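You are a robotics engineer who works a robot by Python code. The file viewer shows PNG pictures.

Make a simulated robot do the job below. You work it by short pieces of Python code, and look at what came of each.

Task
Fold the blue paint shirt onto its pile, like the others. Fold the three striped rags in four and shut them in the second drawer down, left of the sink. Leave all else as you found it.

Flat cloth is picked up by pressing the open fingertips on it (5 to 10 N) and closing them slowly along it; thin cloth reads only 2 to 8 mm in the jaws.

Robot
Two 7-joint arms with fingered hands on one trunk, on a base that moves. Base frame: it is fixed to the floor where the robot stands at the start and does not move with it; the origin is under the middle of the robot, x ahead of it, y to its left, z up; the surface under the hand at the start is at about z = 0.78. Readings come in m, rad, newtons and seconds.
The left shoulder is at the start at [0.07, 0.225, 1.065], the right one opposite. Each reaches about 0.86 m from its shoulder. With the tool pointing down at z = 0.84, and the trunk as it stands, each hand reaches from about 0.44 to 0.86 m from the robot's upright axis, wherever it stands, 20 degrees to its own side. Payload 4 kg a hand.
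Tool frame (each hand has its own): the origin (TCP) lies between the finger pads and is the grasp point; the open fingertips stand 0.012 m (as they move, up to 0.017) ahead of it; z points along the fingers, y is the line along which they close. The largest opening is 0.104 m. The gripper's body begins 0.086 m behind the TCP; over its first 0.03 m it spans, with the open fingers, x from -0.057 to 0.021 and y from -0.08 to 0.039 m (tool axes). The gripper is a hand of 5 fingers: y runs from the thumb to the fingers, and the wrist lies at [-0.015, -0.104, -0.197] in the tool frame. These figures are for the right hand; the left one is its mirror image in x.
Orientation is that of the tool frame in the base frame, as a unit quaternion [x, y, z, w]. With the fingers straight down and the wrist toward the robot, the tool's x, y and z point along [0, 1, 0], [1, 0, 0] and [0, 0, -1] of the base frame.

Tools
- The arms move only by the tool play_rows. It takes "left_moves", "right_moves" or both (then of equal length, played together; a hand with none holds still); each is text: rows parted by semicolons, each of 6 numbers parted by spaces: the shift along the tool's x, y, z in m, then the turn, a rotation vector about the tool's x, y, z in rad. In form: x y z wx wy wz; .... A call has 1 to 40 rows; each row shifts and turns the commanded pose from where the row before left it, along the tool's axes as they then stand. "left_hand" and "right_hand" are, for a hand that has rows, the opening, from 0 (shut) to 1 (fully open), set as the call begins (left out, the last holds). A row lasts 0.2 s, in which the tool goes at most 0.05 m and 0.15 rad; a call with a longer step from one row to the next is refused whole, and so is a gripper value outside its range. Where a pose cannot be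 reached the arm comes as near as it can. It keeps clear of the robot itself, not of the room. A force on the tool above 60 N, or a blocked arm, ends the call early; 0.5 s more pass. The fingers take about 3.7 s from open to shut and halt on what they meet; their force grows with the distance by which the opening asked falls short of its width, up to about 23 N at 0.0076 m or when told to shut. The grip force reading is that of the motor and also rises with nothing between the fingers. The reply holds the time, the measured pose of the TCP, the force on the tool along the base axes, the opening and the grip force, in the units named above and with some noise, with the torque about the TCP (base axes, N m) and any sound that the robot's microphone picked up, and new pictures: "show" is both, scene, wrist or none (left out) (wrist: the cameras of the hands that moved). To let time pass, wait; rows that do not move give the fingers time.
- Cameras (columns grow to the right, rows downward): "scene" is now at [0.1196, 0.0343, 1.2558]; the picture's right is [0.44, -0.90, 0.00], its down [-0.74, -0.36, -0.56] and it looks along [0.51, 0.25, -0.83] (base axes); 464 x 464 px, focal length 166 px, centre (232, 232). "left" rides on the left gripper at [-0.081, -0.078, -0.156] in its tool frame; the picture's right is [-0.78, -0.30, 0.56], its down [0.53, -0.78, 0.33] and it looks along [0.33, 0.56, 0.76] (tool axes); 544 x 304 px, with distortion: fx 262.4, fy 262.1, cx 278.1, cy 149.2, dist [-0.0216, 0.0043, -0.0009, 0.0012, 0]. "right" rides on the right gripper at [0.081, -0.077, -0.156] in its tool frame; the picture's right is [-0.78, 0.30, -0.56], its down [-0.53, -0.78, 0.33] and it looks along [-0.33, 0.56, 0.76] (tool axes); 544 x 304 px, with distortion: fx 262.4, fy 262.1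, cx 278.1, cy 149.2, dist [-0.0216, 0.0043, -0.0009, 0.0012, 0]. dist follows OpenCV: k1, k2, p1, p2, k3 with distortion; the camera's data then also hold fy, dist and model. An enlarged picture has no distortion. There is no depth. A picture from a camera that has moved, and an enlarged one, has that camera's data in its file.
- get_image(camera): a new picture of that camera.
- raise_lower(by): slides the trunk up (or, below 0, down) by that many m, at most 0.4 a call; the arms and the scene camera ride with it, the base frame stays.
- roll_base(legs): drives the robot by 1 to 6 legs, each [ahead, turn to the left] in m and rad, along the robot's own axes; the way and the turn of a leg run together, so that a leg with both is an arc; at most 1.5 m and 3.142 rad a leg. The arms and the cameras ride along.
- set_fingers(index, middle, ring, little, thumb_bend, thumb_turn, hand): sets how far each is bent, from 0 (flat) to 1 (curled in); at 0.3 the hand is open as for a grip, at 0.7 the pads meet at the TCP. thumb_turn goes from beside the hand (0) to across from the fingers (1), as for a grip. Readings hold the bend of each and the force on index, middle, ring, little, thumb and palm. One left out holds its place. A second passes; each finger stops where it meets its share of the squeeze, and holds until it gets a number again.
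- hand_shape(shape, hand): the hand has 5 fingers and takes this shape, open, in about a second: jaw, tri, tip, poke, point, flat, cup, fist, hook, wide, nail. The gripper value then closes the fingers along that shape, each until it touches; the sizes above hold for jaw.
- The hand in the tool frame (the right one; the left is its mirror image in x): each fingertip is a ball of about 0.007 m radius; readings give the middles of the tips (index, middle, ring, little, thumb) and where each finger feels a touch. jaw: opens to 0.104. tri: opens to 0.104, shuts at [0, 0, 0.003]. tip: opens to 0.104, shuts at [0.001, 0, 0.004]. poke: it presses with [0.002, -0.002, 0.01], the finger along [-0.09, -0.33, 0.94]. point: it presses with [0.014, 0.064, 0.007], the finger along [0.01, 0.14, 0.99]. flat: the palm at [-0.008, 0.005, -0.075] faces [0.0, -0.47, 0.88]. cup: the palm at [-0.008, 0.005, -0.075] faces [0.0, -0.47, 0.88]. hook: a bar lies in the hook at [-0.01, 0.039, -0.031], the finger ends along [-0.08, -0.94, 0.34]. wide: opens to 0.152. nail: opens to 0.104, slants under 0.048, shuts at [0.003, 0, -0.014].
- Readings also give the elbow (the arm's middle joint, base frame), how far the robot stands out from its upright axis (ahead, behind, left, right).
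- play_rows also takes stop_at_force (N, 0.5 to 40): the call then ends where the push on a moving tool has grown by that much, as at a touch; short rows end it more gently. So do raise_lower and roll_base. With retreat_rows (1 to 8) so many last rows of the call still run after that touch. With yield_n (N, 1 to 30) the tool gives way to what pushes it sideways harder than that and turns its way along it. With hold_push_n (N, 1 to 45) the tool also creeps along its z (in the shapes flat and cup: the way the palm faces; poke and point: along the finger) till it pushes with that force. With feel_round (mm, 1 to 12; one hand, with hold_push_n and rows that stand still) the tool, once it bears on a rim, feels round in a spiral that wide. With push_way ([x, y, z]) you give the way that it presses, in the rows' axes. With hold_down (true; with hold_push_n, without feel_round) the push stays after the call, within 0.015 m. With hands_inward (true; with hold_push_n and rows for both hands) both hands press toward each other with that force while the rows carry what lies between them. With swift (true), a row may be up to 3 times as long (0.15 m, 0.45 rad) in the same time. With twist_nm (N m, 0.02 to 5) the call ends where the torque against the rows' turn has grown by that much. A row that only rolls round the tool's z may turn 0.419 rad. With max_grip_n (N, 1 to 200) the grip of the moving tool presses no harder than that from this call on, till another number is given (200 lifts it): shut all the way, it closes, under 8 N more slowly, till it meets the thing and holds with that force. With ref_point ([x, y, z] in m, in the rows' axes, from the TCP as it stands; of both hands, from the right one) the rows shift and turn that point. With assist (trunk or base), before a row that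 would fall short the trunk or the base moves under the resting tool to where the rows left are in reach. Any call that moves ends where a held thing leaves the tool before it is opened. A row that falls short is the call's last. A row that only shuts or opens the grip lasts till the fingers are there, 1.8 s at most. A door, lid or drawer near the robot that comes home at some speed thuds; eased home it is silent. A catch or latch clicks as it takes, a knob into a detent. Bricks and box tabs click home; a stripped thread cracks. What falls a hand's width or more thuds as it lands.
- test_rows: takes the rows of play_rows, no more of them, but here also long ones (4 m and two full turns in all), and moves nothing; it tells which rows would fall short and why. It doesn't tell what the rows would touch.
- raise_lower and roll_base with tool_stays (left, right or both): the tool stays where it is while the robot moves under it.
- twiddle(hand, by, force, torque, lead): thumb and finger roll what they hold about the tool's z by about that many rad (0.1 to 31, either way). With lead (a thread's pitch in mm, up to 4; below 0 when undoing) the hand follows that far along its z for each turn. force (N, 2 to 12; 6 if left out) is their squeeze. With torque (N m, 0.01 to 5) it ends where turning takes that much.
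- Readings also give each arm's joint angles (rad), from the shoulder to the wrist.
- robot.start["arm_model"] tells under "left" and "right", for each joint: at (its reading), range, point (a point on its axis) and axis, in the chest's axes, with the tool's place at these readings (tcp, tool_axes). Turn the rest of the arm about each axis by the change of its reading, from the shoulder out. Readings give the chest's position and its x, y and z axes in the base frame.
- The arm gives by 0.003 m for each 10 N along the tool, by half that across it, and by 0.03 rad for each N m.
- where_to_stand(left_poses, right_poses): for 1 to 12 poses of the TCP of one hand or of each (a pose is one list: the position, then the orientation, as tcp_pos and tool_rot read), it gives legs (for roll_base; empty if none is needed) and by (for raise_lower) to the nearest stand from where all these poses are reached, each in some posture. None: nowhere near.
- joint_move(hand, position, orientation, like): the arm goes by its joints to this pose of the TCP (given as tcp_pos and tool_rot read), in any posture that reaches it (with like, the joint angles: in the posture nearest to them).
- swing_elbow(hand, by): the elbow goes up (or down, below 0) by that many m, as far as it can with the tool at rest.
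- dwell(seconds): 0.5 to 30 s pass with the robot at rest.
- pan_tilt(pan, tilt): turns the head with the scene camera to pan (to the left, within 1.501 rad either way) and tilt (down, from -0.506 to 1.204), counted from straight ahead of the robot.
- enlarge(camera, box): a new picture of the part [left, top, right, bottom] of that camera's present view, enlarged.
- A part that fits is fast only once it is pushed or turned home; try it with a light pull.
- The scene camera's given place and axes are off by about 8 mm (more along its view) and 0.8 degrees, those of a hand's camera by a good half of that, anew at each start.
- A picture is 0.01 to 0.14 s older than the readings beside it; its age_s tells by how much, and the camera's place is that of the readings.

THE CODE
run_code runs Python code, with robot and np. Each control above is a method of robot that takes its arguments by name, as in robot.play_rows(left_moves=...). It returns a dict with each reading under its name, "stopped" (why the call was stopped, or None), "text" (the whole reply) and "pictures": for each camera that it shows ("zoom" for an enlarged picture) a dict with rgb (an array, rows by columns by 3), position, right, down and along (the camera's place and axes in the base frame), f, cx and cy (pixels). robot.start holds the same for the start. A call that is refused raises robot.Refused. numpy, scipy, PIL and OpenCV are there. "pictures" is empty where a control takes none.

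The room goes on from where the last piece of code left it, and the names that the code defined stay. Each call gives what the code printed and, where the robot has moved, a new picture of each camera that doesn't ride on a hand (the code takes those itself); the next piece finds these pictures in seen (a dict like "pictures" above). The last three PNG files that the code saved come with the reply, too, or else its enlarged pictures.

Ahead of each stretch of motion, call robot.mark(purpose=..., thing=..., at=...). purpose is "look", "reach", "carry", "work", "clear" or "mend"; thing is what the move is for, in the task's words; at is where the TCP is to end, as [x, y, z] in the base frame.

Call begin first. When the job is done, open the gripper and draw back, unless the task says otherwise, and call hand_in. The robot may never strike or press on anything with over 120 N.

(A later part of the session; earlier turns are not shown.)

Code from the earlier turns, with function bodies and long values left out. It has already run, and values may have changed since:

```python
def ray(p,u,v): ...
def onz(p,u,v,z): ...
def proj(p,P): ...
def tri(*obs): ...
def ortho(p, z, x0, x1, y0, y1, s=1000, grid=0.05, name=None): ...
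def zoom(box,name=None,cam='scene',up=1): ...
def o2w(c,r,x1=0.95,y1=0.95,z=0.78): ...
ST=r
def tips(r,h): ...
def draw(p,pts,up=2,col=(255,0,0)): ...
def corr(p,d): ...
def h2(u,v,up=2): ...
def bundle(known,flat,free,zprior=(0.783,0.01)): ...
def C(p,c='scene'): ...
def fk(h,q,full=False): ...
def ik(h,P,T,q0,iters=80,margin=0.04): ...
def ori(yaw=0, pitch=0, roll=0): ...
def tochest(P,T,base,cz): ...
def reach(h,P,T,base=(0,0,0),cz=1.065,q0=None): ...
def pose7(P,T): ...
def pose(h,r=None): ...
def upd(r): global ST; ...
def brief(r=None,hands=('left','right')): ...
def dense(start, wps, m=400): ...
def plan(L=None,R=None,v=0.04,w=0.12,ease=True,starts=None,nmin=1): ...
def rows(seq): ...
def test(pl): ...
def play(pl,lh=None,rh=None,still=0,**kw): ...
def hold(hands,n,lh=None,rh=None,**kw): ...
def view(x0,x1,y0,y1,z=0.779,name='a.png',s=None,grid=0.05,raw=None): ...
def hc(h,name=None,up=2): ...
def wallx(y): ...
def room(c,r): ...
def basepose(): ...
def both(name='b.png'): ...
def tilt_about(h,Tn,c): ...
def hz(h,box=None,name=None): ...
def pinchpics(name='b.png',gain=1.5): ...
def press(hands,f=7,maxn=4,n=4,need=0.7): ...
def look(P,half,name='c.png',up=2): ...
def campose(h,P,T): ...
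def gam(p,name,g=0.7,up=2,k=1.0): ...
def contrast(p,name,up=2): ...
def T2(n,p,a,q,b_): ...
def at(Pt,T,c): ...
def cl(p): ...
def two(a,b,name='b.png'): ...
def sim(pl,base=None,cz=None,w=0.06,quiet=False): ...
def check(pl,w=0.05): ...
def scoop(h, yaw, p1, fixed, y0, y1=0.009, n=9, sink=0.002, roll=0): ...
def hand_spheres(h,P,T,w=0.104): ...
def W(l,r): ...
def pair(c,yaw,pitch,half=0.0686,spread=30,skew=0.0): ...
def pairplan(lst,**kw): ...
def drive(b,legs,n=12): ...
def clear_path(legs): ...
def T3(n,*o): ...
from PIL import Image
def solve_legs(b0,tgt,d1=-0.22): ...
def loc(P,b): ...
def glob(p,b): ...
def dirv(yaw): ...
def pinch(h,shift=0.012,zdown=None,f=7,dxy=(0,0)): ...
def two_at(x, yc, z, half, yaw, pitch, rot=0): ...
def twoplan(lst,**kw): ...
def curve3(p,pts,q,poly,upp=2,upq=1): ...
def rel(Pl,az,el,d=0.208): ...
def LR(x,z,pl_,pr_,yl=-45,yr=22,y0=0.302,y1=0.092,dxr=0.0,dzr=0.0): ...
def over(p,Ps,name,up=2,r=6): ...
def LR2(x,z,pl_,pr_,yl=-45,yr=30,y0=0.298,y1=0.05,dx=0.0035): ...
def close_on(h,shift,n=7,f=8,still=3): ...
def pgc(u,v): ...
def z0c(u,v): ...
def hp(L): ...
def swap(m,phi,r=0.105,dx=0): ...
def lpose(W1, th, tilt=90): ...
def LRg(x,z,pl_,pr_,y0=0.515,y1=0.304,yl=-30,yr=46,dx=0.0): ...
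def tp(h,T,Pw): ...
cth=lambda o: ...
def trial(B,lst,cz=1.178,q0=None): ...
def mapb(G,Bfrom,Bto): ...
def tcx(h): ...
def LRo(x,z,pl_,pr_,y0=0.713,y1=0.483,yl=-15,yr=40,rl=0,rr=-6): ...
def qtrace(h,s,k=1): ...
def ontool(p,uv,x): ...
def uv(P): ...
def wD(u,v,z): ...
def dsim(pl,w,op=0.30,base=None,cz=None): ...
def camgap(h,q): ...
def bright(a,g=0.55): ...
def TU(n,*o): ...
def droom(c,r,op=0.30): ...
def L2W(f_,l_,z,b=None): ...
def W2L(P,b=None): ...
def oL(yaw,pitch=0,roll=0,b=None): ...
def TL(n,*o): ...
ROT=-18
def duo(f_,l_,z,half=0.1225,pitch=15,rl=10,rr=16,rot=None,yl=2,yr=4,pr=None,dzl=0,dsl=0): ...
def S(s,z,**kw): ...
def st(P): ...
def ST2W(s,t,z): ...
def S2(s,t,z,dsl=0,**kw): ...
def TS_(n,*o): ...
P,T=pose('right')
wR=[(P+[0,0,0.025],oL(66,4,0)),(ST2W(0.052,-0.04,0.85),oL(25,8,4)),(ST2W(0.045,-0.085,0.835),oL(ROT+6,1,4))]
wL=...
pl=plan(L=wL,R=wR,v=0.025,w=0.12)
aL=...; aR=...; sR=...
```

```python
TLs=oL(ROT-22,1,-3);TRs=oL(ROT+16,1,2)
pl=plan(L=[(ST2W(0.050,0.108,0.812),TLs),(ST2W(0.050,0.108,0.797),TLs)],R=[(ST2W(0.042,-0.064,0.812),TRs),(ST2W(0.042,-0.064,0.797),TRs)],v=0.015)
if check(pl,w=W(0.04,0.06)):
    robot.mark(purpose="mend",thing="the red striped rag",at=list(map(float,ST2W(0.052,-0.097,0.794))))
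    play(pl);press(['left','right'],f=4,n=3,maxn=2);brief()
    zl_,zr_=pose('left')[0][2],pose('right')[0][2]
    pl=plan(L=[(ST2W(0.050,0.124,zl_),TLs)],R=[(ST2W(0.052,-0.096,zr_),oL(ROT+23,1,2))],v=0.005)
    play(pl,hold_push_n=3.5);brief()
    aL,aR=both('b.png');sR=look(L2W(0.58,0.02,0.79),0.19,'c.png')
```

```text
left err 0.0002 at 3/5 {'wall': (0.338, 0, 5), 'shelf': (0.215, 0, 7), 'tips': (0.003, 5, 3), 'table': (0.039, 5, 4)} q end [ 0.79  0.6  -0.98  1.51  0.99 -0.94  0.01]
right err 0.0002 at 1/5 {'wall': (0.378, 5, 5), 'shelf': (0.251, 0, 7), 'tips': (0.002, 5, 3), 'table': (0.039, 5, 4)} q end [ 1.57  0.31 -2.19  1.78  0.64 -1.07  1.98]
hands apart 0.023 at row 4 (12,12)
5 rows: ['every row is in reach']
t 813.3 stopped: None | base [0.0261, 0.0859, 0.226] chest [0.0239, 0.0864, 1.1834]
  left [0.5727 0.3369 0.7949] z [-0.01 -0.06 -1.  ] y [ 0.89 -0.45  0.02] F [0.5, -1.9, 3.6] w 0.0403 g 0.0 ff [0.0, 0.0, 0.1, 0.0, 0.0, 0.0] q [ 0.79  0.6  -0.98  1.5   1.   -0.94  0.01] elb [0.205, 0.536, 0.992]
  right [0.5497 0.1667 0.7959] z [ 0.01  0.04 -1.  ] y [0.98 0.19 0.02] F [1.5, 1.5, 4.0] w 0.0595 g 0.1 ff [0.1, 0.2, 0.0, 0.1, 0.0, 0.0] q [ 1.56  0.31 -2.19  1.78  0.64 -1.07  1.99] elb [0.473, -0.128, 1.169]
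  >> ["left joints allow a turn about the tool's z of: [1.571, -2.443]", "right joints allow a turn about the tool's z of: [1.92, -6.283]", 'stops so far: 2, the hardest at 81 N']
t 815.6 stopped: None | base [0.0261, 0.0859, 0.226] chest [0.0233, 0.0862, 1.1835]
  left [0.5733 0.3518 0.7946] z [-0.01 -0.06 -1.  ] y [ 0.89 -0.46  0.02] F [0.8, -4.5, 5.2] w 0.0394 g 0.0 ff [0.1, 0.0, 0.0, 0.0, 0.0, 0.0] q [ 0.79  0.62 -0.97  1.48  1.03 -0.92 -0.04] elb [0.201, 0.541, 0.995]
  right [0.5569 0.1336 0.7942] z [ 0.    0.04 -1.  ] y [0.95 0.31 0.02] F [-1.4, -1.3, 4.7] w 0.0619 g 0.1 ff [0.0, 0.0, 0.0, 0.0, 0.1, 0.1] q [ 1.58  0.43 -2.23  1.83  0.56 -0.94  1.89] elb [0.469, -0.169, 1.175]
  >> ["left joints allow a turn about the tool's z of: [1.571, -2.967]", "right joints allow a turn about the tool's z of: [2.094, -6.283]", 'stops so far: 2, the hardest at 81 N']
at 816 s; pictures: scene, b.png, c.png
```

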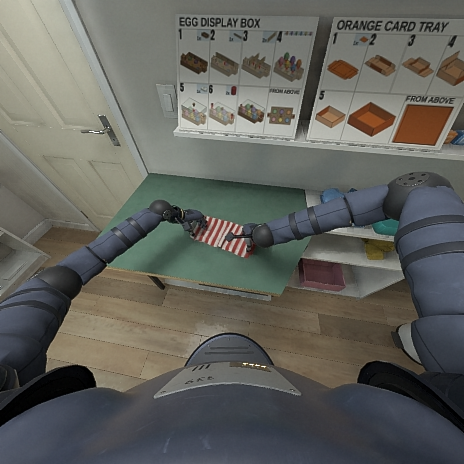

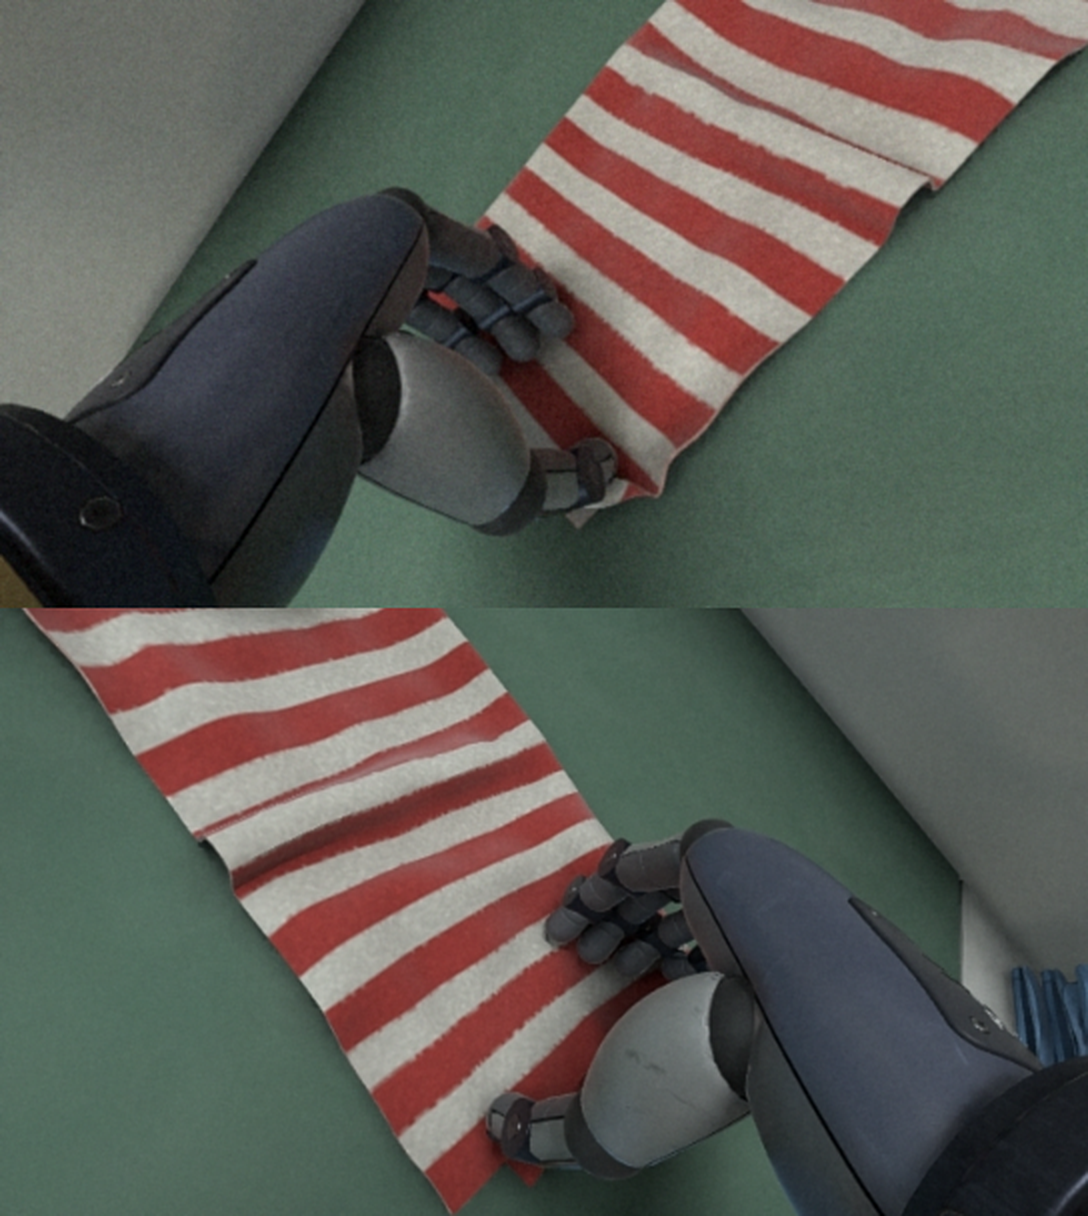

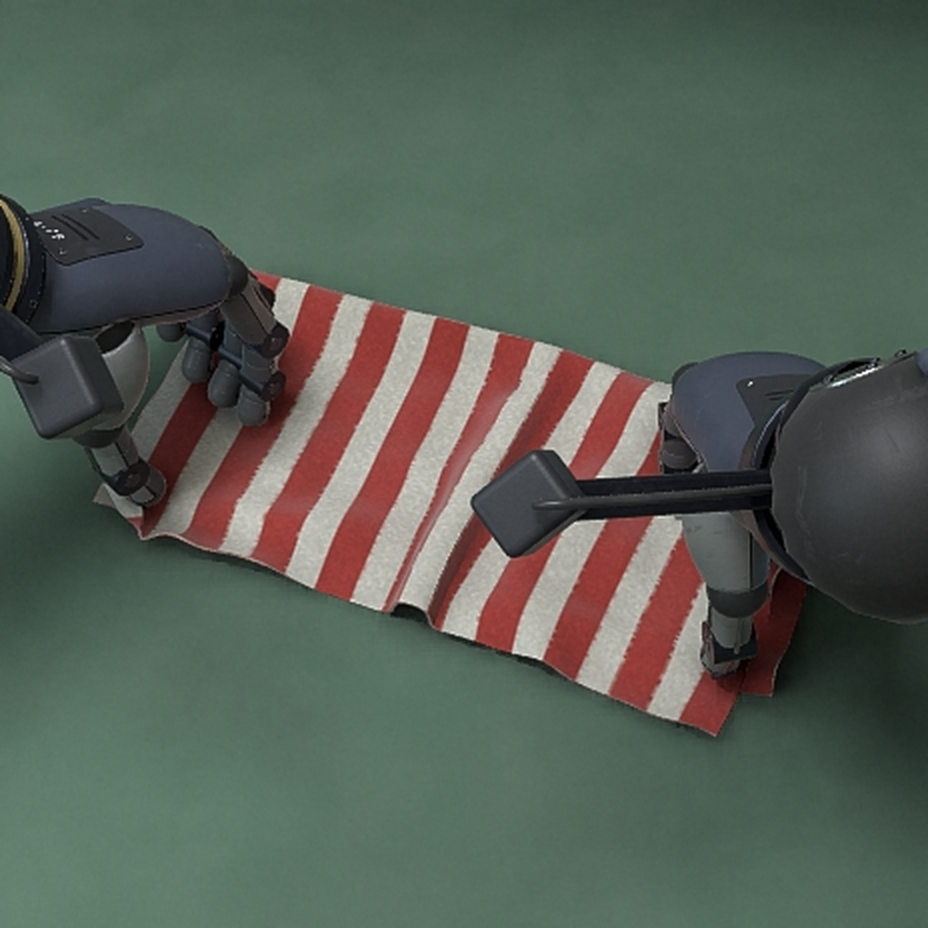

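```python
zl_,zr_=pose('left')[0][2],pose('right')[0][2]
pl=plan(L=[(ST2W(0.053,0.127,zl_),TLs)],R=[(ST2W(0.063,-0.105,zr_),oL(ROT+25,1,2))],v=0.005)
play(pl,hold_push_n=3.5)
TQ=oL(ROT-90,-3,4)
wL=[(ST2W(0.053,0.127,0.815),TLs),(ST2W(0.058,0.09,0.85),oL(-62,3,0)),(ST2W(0.068,-0.02,0.86),oL(-95,0,3)),(ST2W(0.072,-0.085,0.85),TQ)]
wR=[(ST2W(0.063,-0.105,0.815),oL(ROT+25,1,2)),(L2W(0.535,-0.14,0.865),oL(10,6,8)),(L2W(0.50,-0.25,0.915),oL(20,10,16)),(L2W(0.49,-0.28,0.925),oL(28,10,20))]
pl=plan(L=wL,R=wR,v=0.03,w=0.12)
ok=check(pl,w=W(0.047,0.06));qtrace('left',pl['left'],3);qtrace('right',pl['right'],4)
aL,aR=both('b.png');sR=look(L2W(0.58,0.02,0.79),0.19,'c.png')
```

```text
left err 0.0003 at 1/13 {'wall': (0.333, 2, 5), 'shelf': (0.158, 13, 11), 'tips': (-0.0, 0, 3), 'table': (0.036, 0, 4)} q end [ 1.09  0.11 -1.14  1.09  1.46 -1.3  -1.1 ]
right err 0.0003 at 11/13 {'wall': (0.353, 5, 5), 'shelf': (0.188, 13, 7), 'tips': (-0.001, 0, 3), 'table': (0.036, 0, 4)} q end [ 1.94  1.36 -2.31  1.91  2.16 -0.41 -0.36]
hands apart 0.100 at row 1 (12,12)
13 rows: ['every row is in reach']
0 [0.576 0.356 0.794] 0.0 [ 0.79  0.61 -0.97  1.47  1.04 -0.93 -0.05]
3 [0.577 0.342 0.838] 0.0 [ 0.87  0.62 -0.96  1.49  1.2  -1.   -0.26]
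6 [0.578 0.296 0.854] 0.0 [ 0.95  0.53 -0.99  1.42  1.36 -1.09 -0.6 ]
9 [0.579 0.229 0.86 ] 0.0 [ 1.02  0.35 -1.05  1.3   1.45 -1.21 -0.86]
12 [0.577 0.152 0.852] 0.0 [ 1.09  0.14 -1.13  1.12  1.46 -1.29 -1.08]
13 [0.577 0.143 0.85 ] 0.0 [ 1.09  0.11 -1.14  1.09  1.46 -1.3  -1.1 ]
0 [0.566 0.123 0.794] 0.0 [ 1.59  0.47 -2.24  1.82  0.54 -0.88  1.84]
4 [0.575 0.084 0.857] 0.0 [ 1.73  0.7  -2.26  1.98  0.51 -0.77  1.78]
8 [ 0.57  -0.006  0.901] 0.0 [ 1.99  1.06 -2.48  2.07  0.57 -0.37  1.49]
12 [ 0.564 -0.072  0.924] 0.0 [ 1.97  1.35 -2.35  1.93  2.08 -0.37 -0.27]
13 [ 0.564 -0.076  0.925] 0.0 [ 1.94  1.36 -2.31  1.91  2.16 -0.41 -0.36]
at 817 s; pictures: scene, b.png, c.png
```

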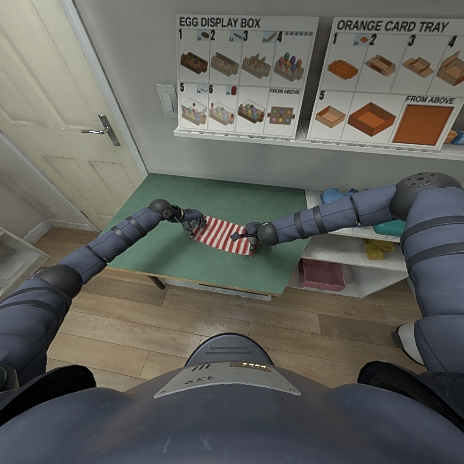

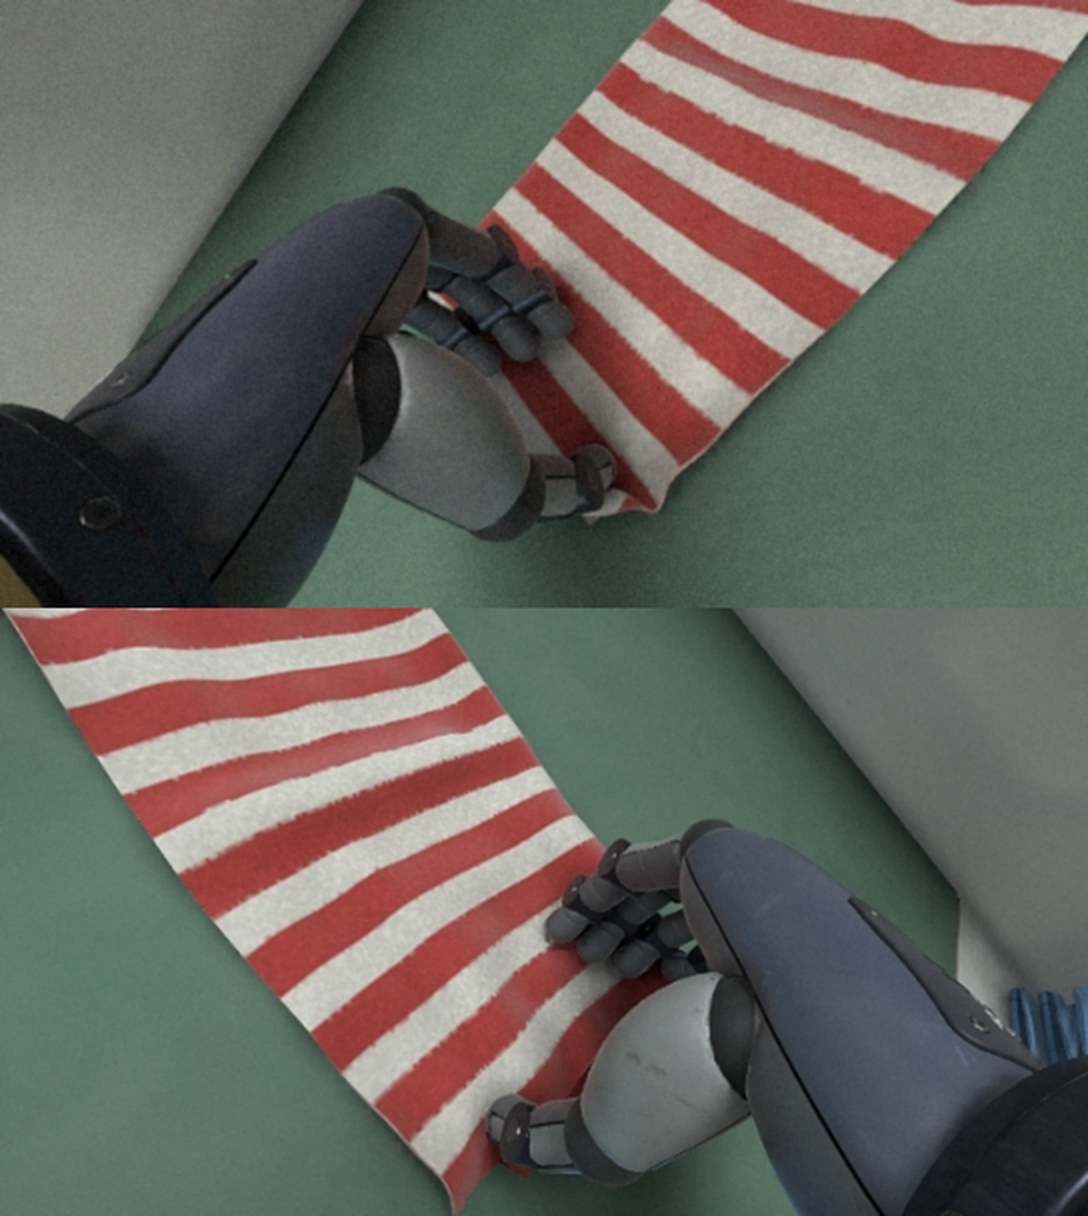

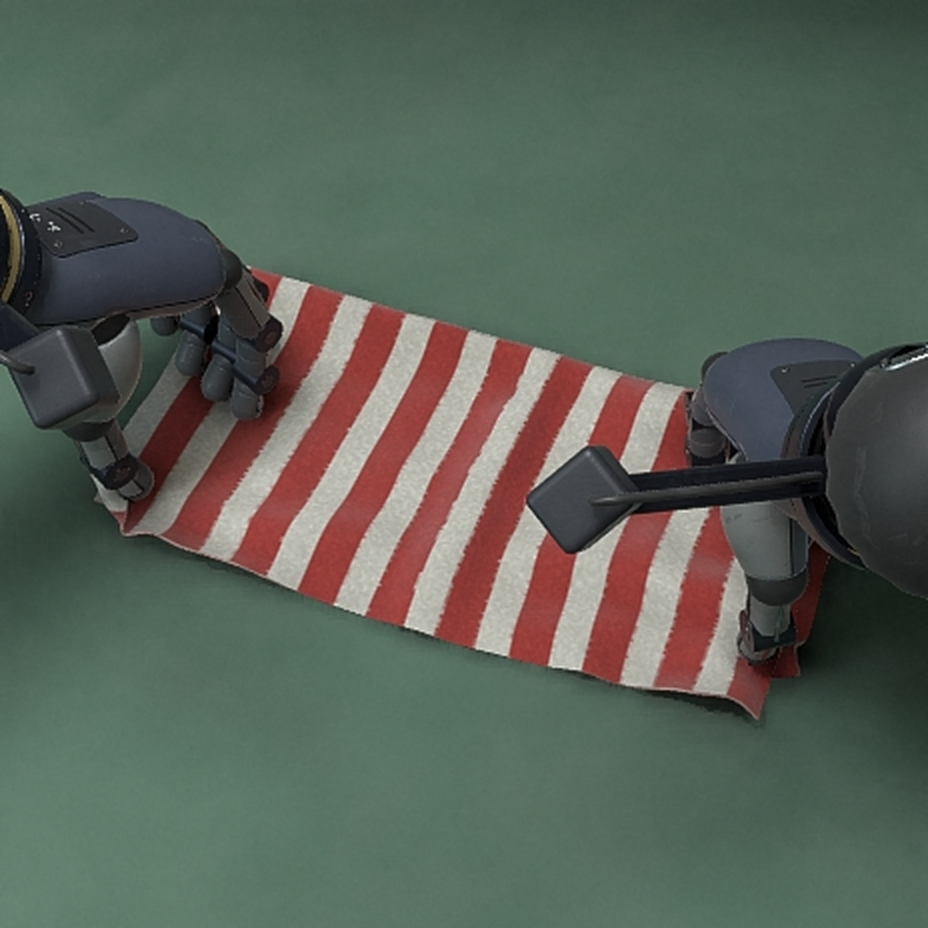

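```python
wR=[(ST2W(0.063,-0.105,0.815),oL(ROT+25,1,2)),(L2W(0.535,-0.14,0.865),oL(7,3,4)),(L2W(0.51,-0.25,0.915),oL(7,4,6)),(L2W(0.50,-0.29,0.925),oL(7,4,6))]
pl=plan(L=wL,R=wR,v=0.03,w=0.12)
ok=check(pl,w=W(0.047,0.06));qtrace('right',pl['right'],4)
if ok:
    robot.mark(purpose="reach",thing="the red striped rag",at=list(map(float,ST2W(0.072,-0.105,0.795))))
    play(pl);brief()
    aL,aR=both('b.png');sR=look(L2W(0.58,0.0,0.79),0.19,'c.png')
```

```text
left err 0.0003 at 1/13 {'wall': (0.333, 2, 5), 'shelf': (0.158, 13, 11), 'tips': (-0.0, 0, 3), 'table': (0.036, 0, 4)} q end [ 1.09  0.11 -1.14  1.09  1.46 -1.3  -1.1 ]
right err 0.0003 at 10/13 {'wall': (0.353, 4, 5), 'shelf': (0.189, 11, 7), 'tips': (-0.001, 0, 3), 'table': (0.036, 0, 4)} q end [ 2.17  1.23 -2.53  2.13  0.87 -0.62  1.17]
hands apart 0.100 at row 1 (12,12)
13 rows: ['every row is in reach']
0 [0.566 0.123 0.794] 0.0 [ 1.59  0.47 -2.24  1.82  0.54 -0.88  1.84]
4 [0.575 0.084 0.857] 0.0 [ 1.76  0.64 -2.26  1.97  0.61 -0.84  1.76]
8 [ 0.576 -0.002  0.901] 0.0 [ 1.96  0.94 -2.38  2.11  0.67 -0.71  1.57]
12 [ 0.576 -0.078  0.924] 0.0 [ 2.17  1.2  -2.53  2.13  0.85 -0.62  1.21]
13 [ 0.576 -0.083  0.925] 0.0 [ 2.17  1.23 -2.53  2.13  0.87 -0.62  1.17]
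t 820.2 stopped: None | base [0.0261, 0.0859, 0.226] chest [0.024, 0.0863, 1.1864]
  left [0.5776 0.1413 0.849 ] z [ 0.08  0.04 -1.  ] y [-0.09 -0.99 -0.05] F [-0.5, 1.6, 1.5] w 0.0408 g 0.0 ff [0.0, 0.0, 0.0, 0.1, 0.1, 0.0] q [ 1.08  0.1  -1.13  1.09  1.45 -1.3  -1.11] elb [0.325, 0.403, 1.038]
  right [ 0.5771 -0.0837  0.9238] z [ 0.03  0.12 -0.99] y [0.94 0.34 0.07] F [-1.1, -0.2, -0.2] w 0.0593 g 0.1 ff [0.0, 0.0, 0.1, 0.1, 0.1, 0.0] q [ 1.84  1.31 -2.13  2.12  0.91 -0.72  1.04] elb [0.311, -0.401, 1.203]
  >> ["left joints allow a turn about the tool's z of: [0.698, -2.618]", "right joints allow a turn about the tool's z of: [2.269, -0.349]", 'stops so far: 2, the hardest at 81 N']
at 821 s; pictures: scene, b.png, c.png
```

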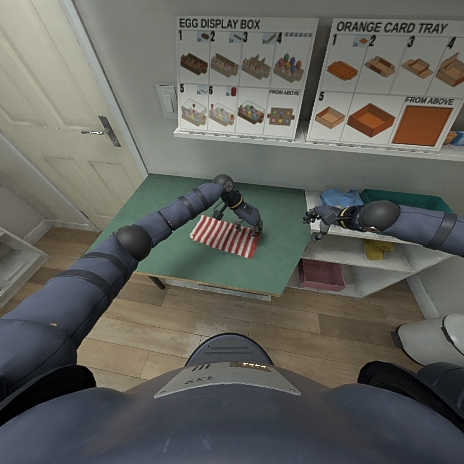

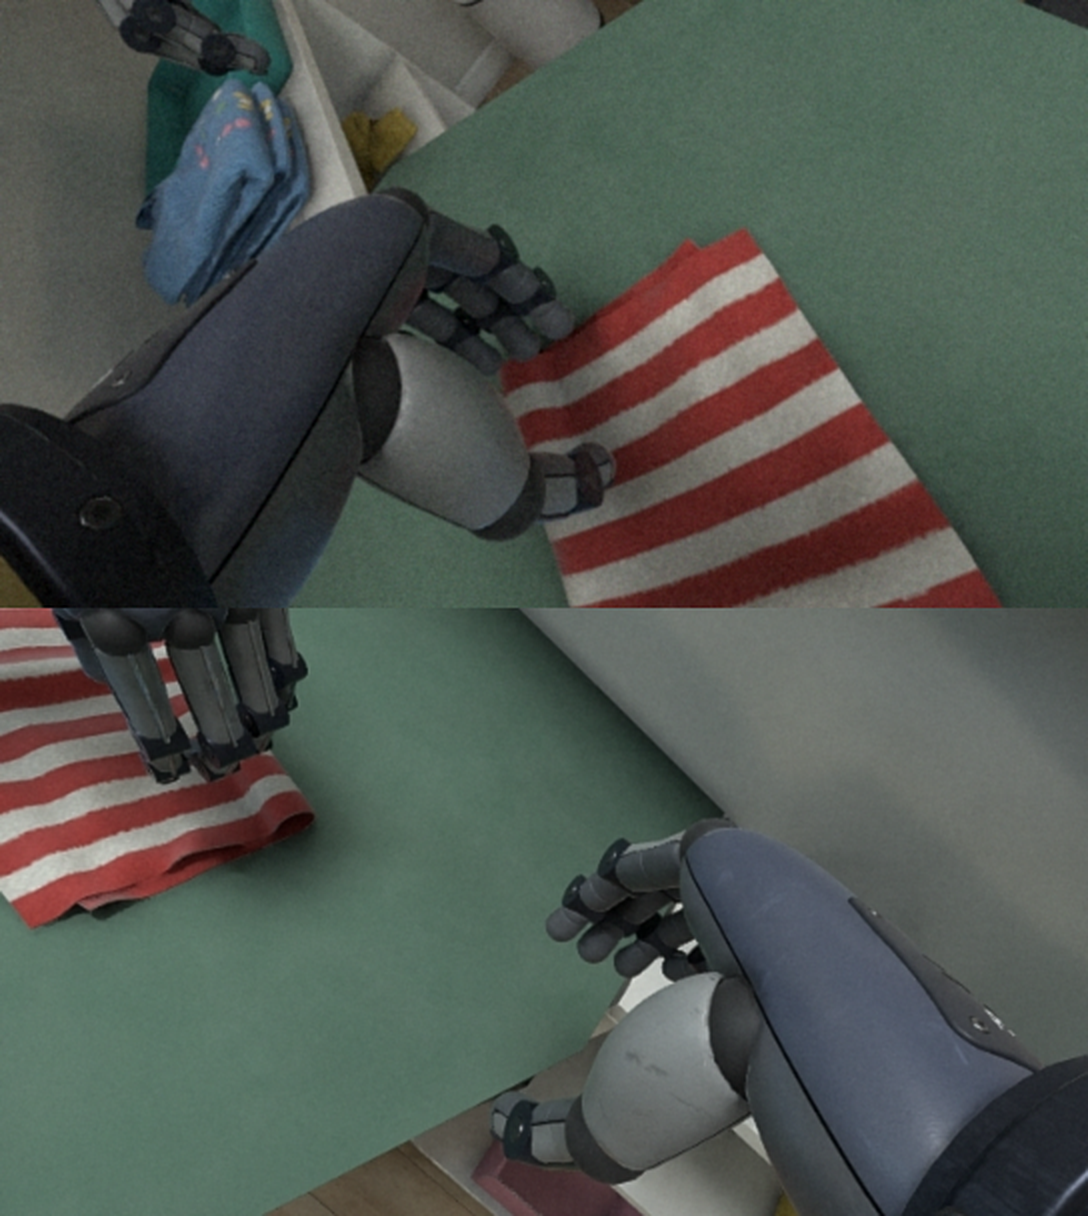

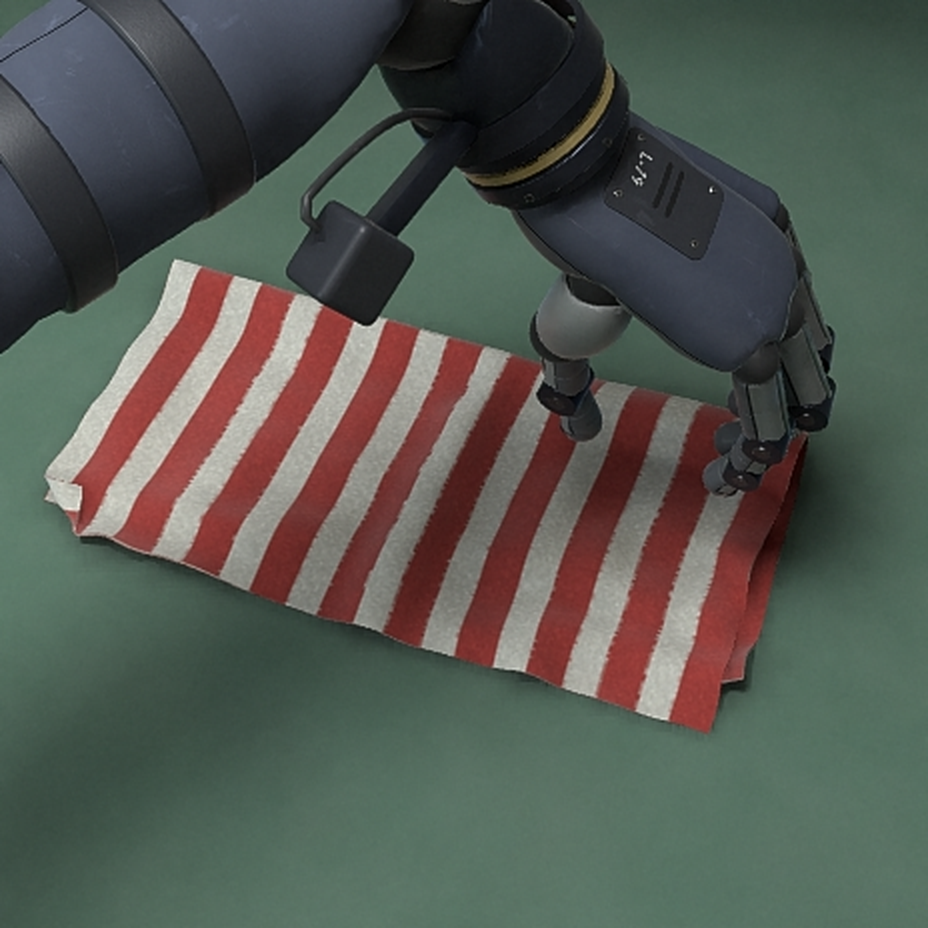

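```python
TS_('A top',(sR,(709,733)),(aL,(747,229)),(aR,(30,320)))
TS_('B',(sR,(743,679)),(aL,(690,239)),(aR,(88,302)))
TS_('far R',(aL,(499,368)),(aR,(314,213)))
for n,c,q,z in (('low edge mid',sR,(772,560),0.783),('low edge mid',aR,(200,270),0.783),('top edge mid',sR,(752,570),0.788),('far L',sR,(174,261),0.79),('left mid',sR,(108,378),0.785),('near L',sR,(45,500),0.785),('near L top',sR,(79,535),0.785),('centre near',sR,(355,623),0.785),('centre far',sR,(485,347),0.788)):
    print(n,st(onz(c,*h2(*q),z)))
print(ST['left_fingertips'])
```

```text
A top [-0.0048 -0.1318  0.7785] [0.0007, 0.0012, 0.0006]
B [ 0.0163 -0.1393  0.7882] [0.0007, 0.0014, 0.0007]
far R [ 0.1349 -0.1426  0.7926] [0.0015, 0.0015]
low edge mid [ 0.0762 -0.138   0.783 ]
low edge mid [ 0.0647 -0.1438  0.783 ]
top edge mid [ 0.0655 -0.1315  0.788 ]
far L [0.1476 0.1544 0.79  ]
left mid [0.0794 0.1561 0.785 ]
near L [0.0122 0.153  0.785 ]
near L top [0.0006 0.1322 0.785 ]
centre near [-0.0045  0.0115  0.785 ]
centre far [0.144  0.0055 0.788 ]
[[-0.006, 0.0284, 0.0046], [0.0115, 0.0276, 0.0038], [0.0284, 0.0281, 0.0001], [0.0423, 0.031, -0.0128], [-0.0011, -0.0287, 0.0022]]
at 821 s; pictures: none, as the robot has not moved
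```

```python
TQ=oL(ROT-90-2,-3,3)
pl=plan(L=[(ST2W(0.067,-0.116,0.82),TQ),(ST2W(0.066,-0.119,0.799),TQ)],v=0.018)
if check(pl,w=W(0.042,0.06)):
    play(pl);press(['left'],f=8);brief(hands=('left',));print([st(t) for t in tips(ST,'left')])
    zl=hz('left',[190,120,390,290]);Image.fromarray(zl['rgb']).resize((1088,614),Image.LANCZOS).save('e.png')
    robot.mark(purpose="work",thing="the red striped rag",at=list(map(float,ST2W(0.066,-0.101,0.793))))
    close_on('left',-0.017)
    aL,aR=both('b.png');sR=look(L2W(0.56,-0.06,0.79),0.12,'c.png')
```

```text
left err 0.0002 at 5/5 {'wall': (0.361, 0, 11), 'shelf': (0.158, 0, 11), 'tips': (0.004, 5, 0), 'table': (0.037, 5, 4)} q end [ 1.02  0.01 -1.17  0.96  1.43 -1.24 -1.18]
hands apart 0.114 at row 4 (7,0)
5 rows: ['every row is in reach']
t 825.5 stopped: None | base [0.0261, 0.0859, 0.226] chest [0.0235, 0.0861, 1.1865]
  left [0.569  0.109  0.7944] z [ 0.06  0.04 -1.  ] y [-0.12 -0.99 -0.05] F [0.6, -1.1, 6.3] w 0.0408 g 0.0 ff [4.1, 0.0, 0.0, 0.0, 0.1, 0.0] q [ 1.01  0.   -1.16  0.95  1.42 -1.23 -1.19] elb [0.322, 0.368, 1.019]
  >> ["left joints allow a turn about the tool's z of: [0.524, -2.269]", 'stops so far: 2, the hardest at 81 N']
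[array([ 0.0602, -0.1451,  0.7888]), array([ 0.0775, -0.1465,  0.7898]), array([ 0.0942, -0.1477,  0.7944]), array([ 0.1071, -0.1517,  0.8079]), array([ 0.0665, -0.09  ,  0.7936])]
t 828.0 stopped: None | base [0.0261, 0.0859, 0.226] chest [0.0238, 0.086, 1.1864]
  left [0.5718 0.1254 0.7933] z [ 0.05  0.04 -1.  ] y [-0.12 -0.99 -0.05] F [-1.7, -2.5, 5.9] w 0.0 g 15.8 ff [0.0, 1.7, 0.0, 0.0, 0.1, 0.0] q [ 1.02  0.02 -1.14  0.94  1.43 -1.25 -1.22] elb [0.321, 0.375, 1.019]
  >> ["left joints allow a turn about the tool's z of: [0.524, -2.269]", 'stops so far: 2, the hardest at 81 N']
[[-0.0092, 0.0006, 0.0042], [0.0095, 0.0032, 0.0046], [0.028, -0.0004, 0.0001], [0.0422, 0.002, -0.0118], [0.0006, -0.004, 0.0026]] [0.71, 0.71, 0.72, 0.72, 0.7, 1.0]
at 829 s; pictures: scene, e.png, b.png, c.png
```

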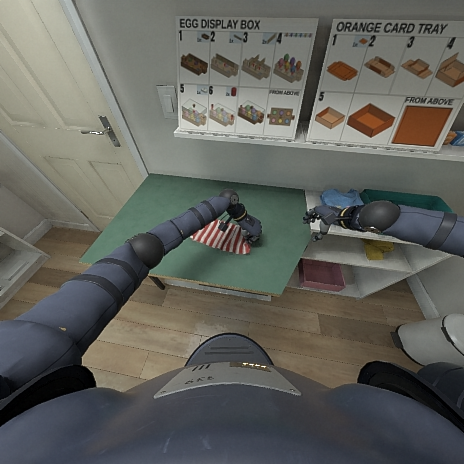

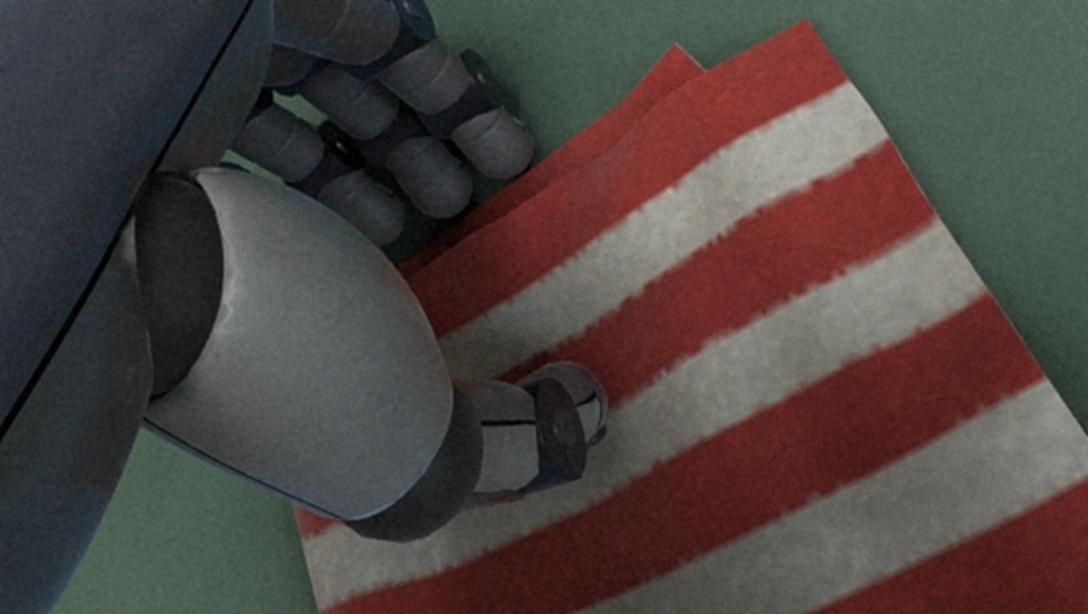

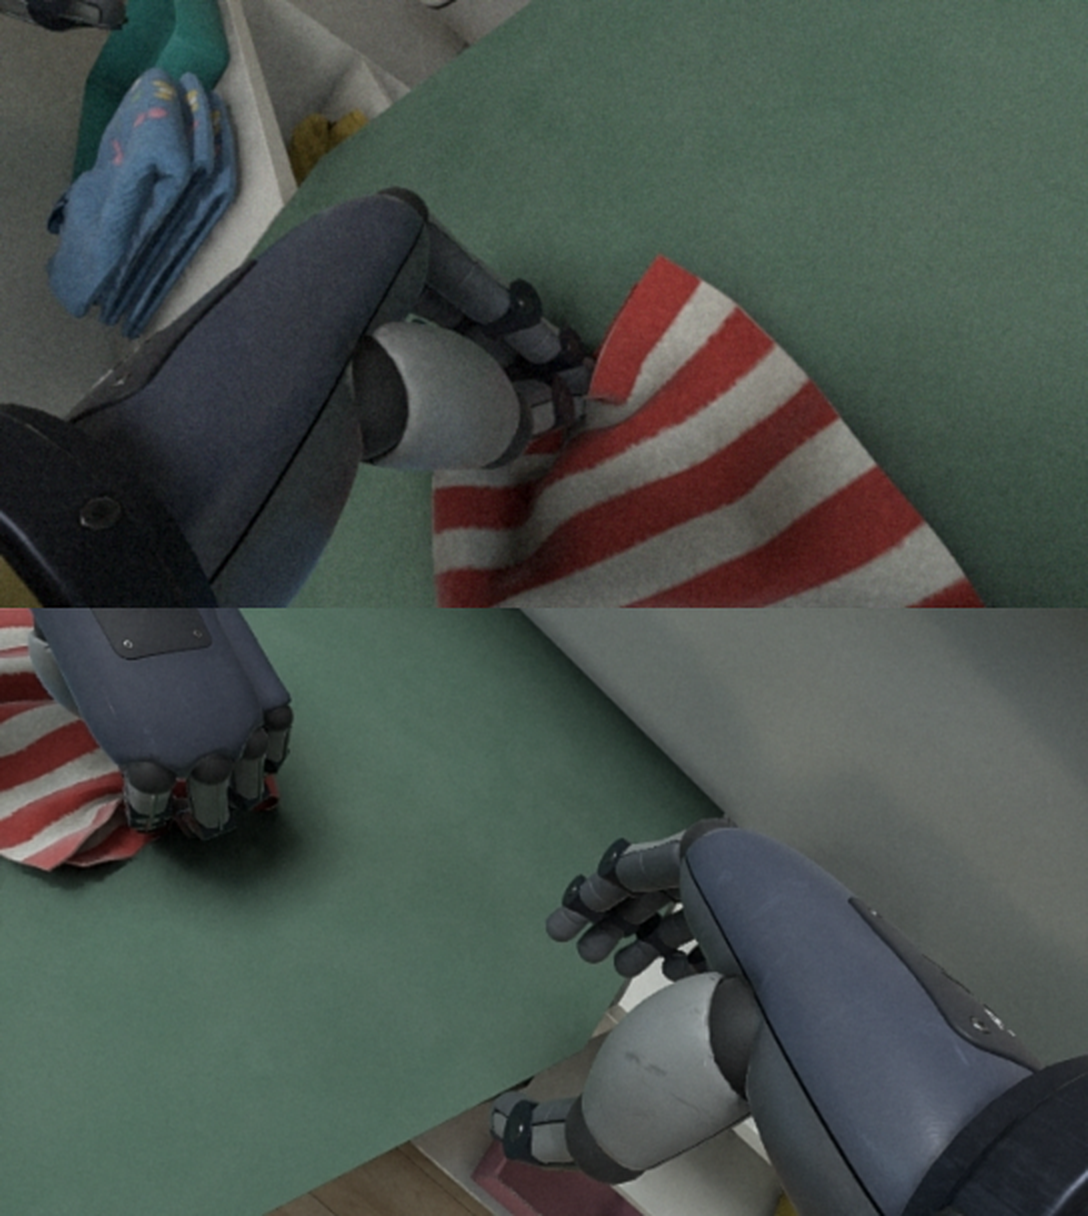

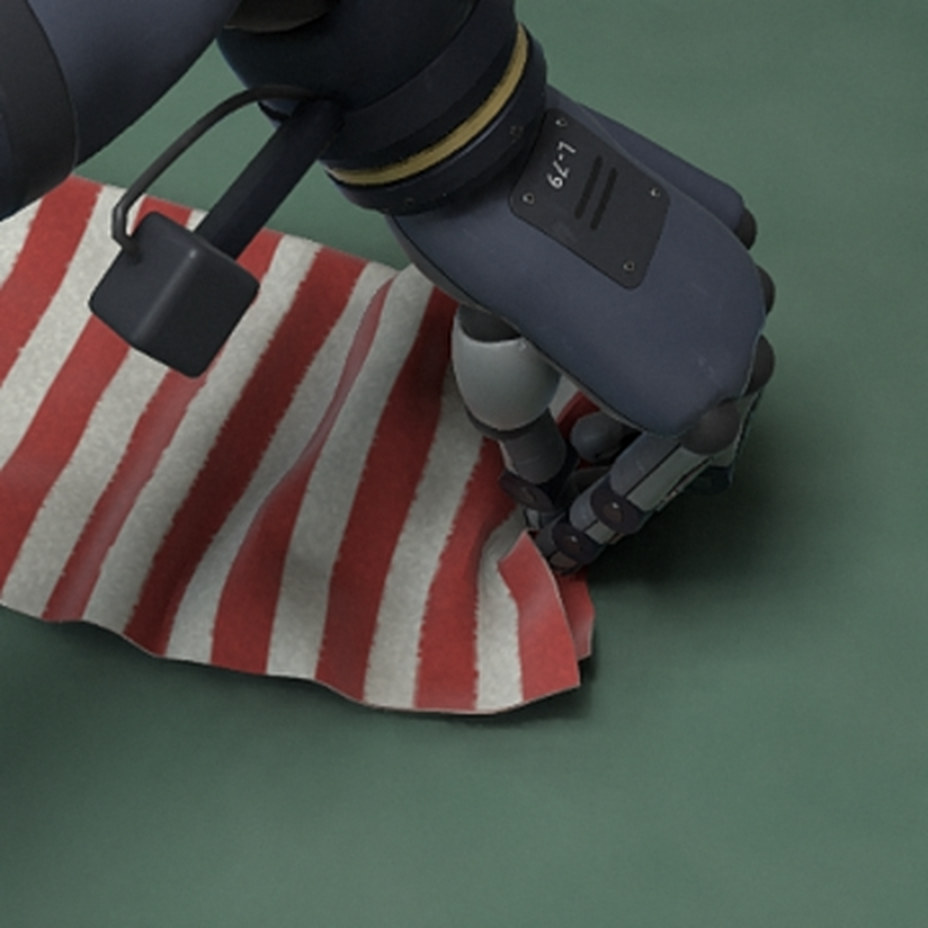

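```python
print(st(pose('left')[0]))
wL=[(ST2W(0.066,-0.100,0.812),TQ),(ST2W(0.067,-0.078,0.852),oL(ROT-92,1,4))]
pl=plan(L=wL,v=0.015)
if check(pl,w=W(0.0,0.06)):
    robot.mark(purpose="work",thing="the red striped rag",at=list(map(float,ST2W(0.072,0.14,0.815))))
    play(pl);brief(hands=('left',))
    aL=hc('left','b.png');zr=hz('right',[0,0,200,150]);Image.fromarray(bright(zr['rgb'],0.7)).resize((1088,614),Image.LANCZOS).save('e.png');sR=look(L2W(0.57,-0.03,0.81),0.13,'c.png')
```

```text
[ 0.0677 -0.1022  0.7933]
left err 0.0003 at 3/6 {'wall': (0.358, 6, 11), 'shelf': (0.157, 6, 11), 'tips': (-0.0, 0, 3), 'table': (0.032, 0, 4)} q end [ 1.05  0.13 -1.07  1.1   1.5  -1.32 -1.19]
hands apart 0.132 at row 1 (7,0)
6 rows: ['every row is in reach']
t 832.4 stopped: None | base [0.0261, 0.0859, 0.226] chest [0.024, 0.0864, 1.1864]
  left [0.5725 0.1511 0.8499] z [ 0.07 -0.02 -1.  ] y [-0.12 -0.99  0.01] F [-0.2, -1.4, 0.5] w 0.0 g 16.2 ff [0.0, 0.1, 0.0, 0.1, 0.0, 0.1] q [ 1.04  0.13 -1.06  1.1   1.49 -1.33 -1.19] elb [0.317, 0.412, 1.029]
  >> ["left joints allow a turn about the tool's z of: [0.873, -2.793]", 'stops so far: 2, the hardest at 81 N']
at 833 s; pictures: scene, b.png, e.png, c.png
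```

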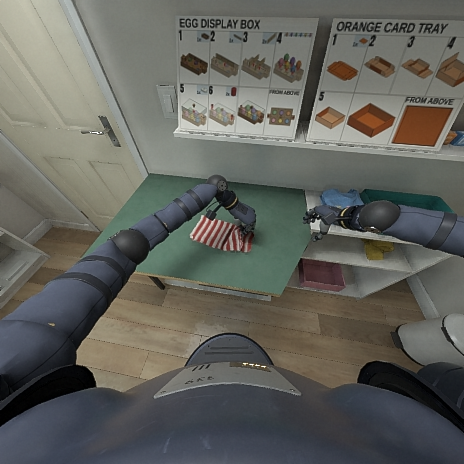

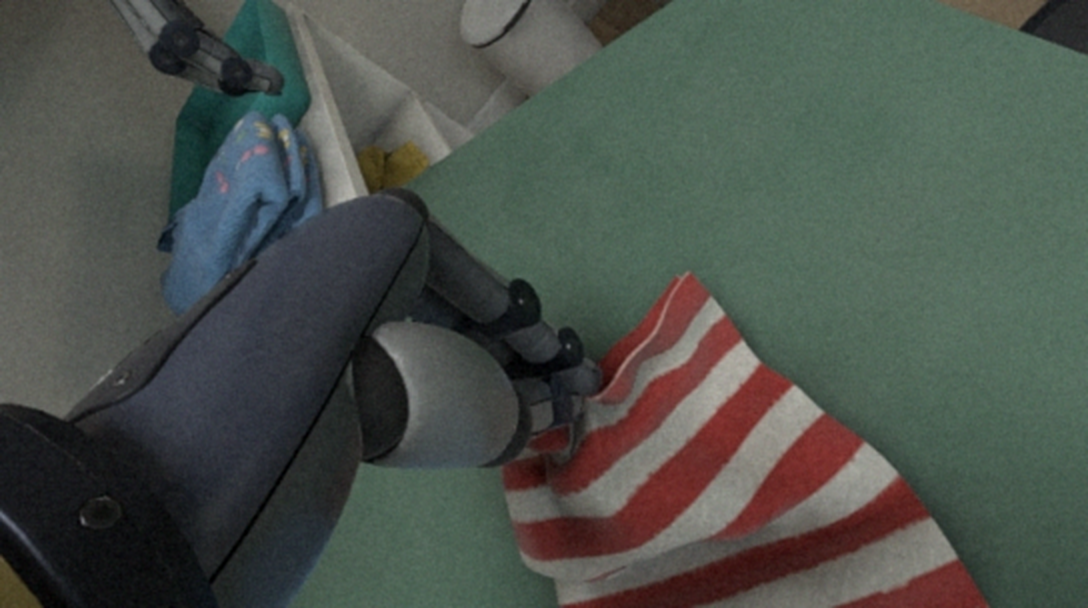

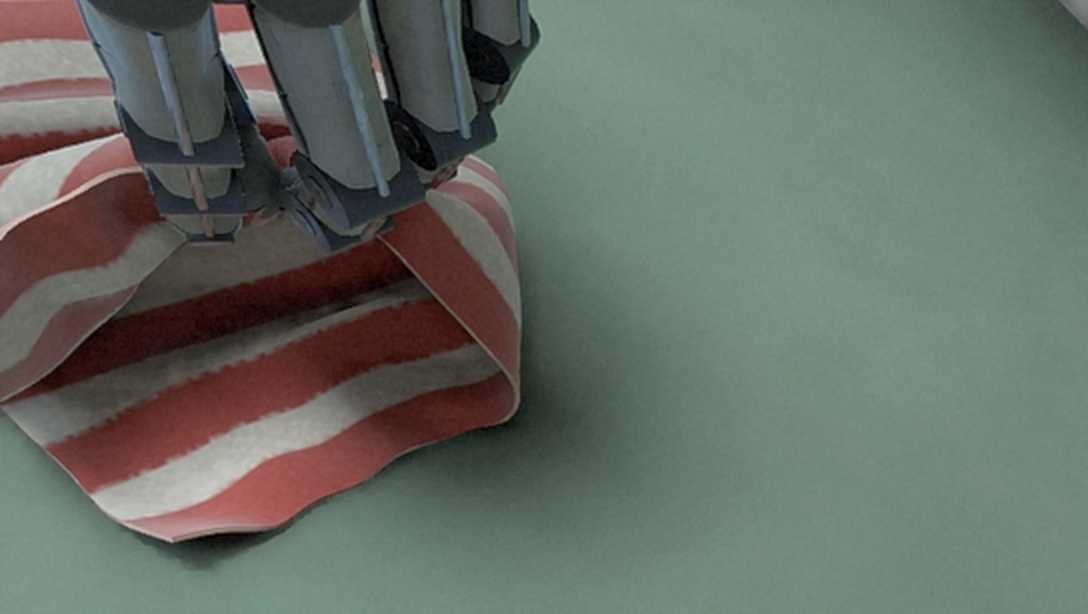

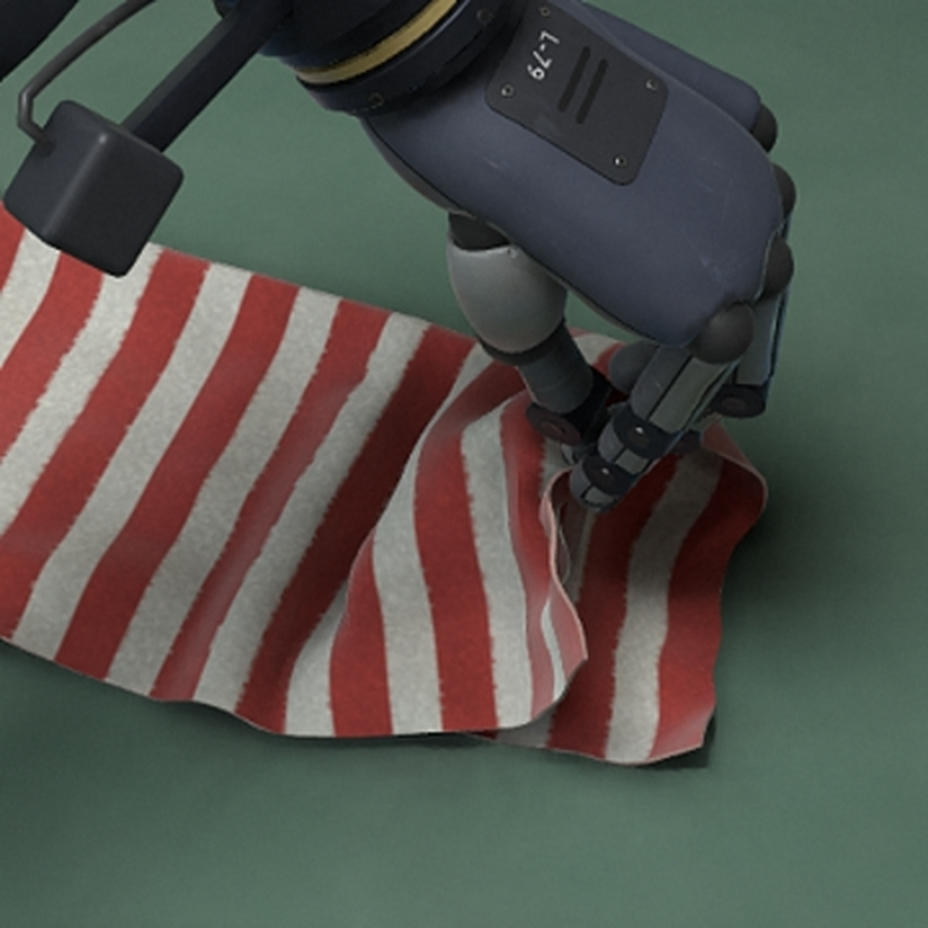

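```python
TS_('B',(sR,(701,747)),(zr,(172,540)))
TS_('far corner',(sR,(765,505)),(zr,(518,410)))
for n,c,q,z in (('edge',sR,(718,680),0.785),('edge',sR,(722,600),0.785),('edge',sR,(738,545),0.785),('edge',zr,(280,527),0.785),('edge',zr,(400,457),0.785),('edge',zr,(470,432),0.785),('r/w',sR,(668,600),0.785),('w/r',sR,(628,600),0.785),('near edge',sR,(550,750),0.783)):
    print(n,st(onz(c,*h2(*q),z)))
print([st(t) for t in tips(ST,'left')])
```

```text
B [ 0.022  -0.1203  0.7898] [0.0003, 0.0003]
far corner [ 0.106  -0.1189  0.7905] [0.0006, 0.0006]
edge [ 0.0469 -0.1197  0.785 ]
edge [ 0.0732 -0.1146  0.785 ]
edge [ 0.0932 -0.1146  0.785 ]
edge [ 0.0421 -0.1238  0.785 ]
edge [ 0.0749 -0.1168  0.785 ]
edge [ 0.094  -0.1167  0.785 ]
r/w [ 0.0686 -0.1001  0.785 ]
w/r [ 0.0651 -0.0894  0.785 ]
near edge [ 0.0124 -0.0812  0.783 ]
[array([ 0.0577, -0.077 ,  0.845 ]), array([ 0.0788, -0.0802,  0.845 ]), array([ 0.0939, -0.0775,  0.8518]), array([ 0.1071, -0.0802,  0.8647]), array([ 0.0686, -0.0743,  0.847 ])]
at 833 s; pictures: none, as the robot has not moved
```

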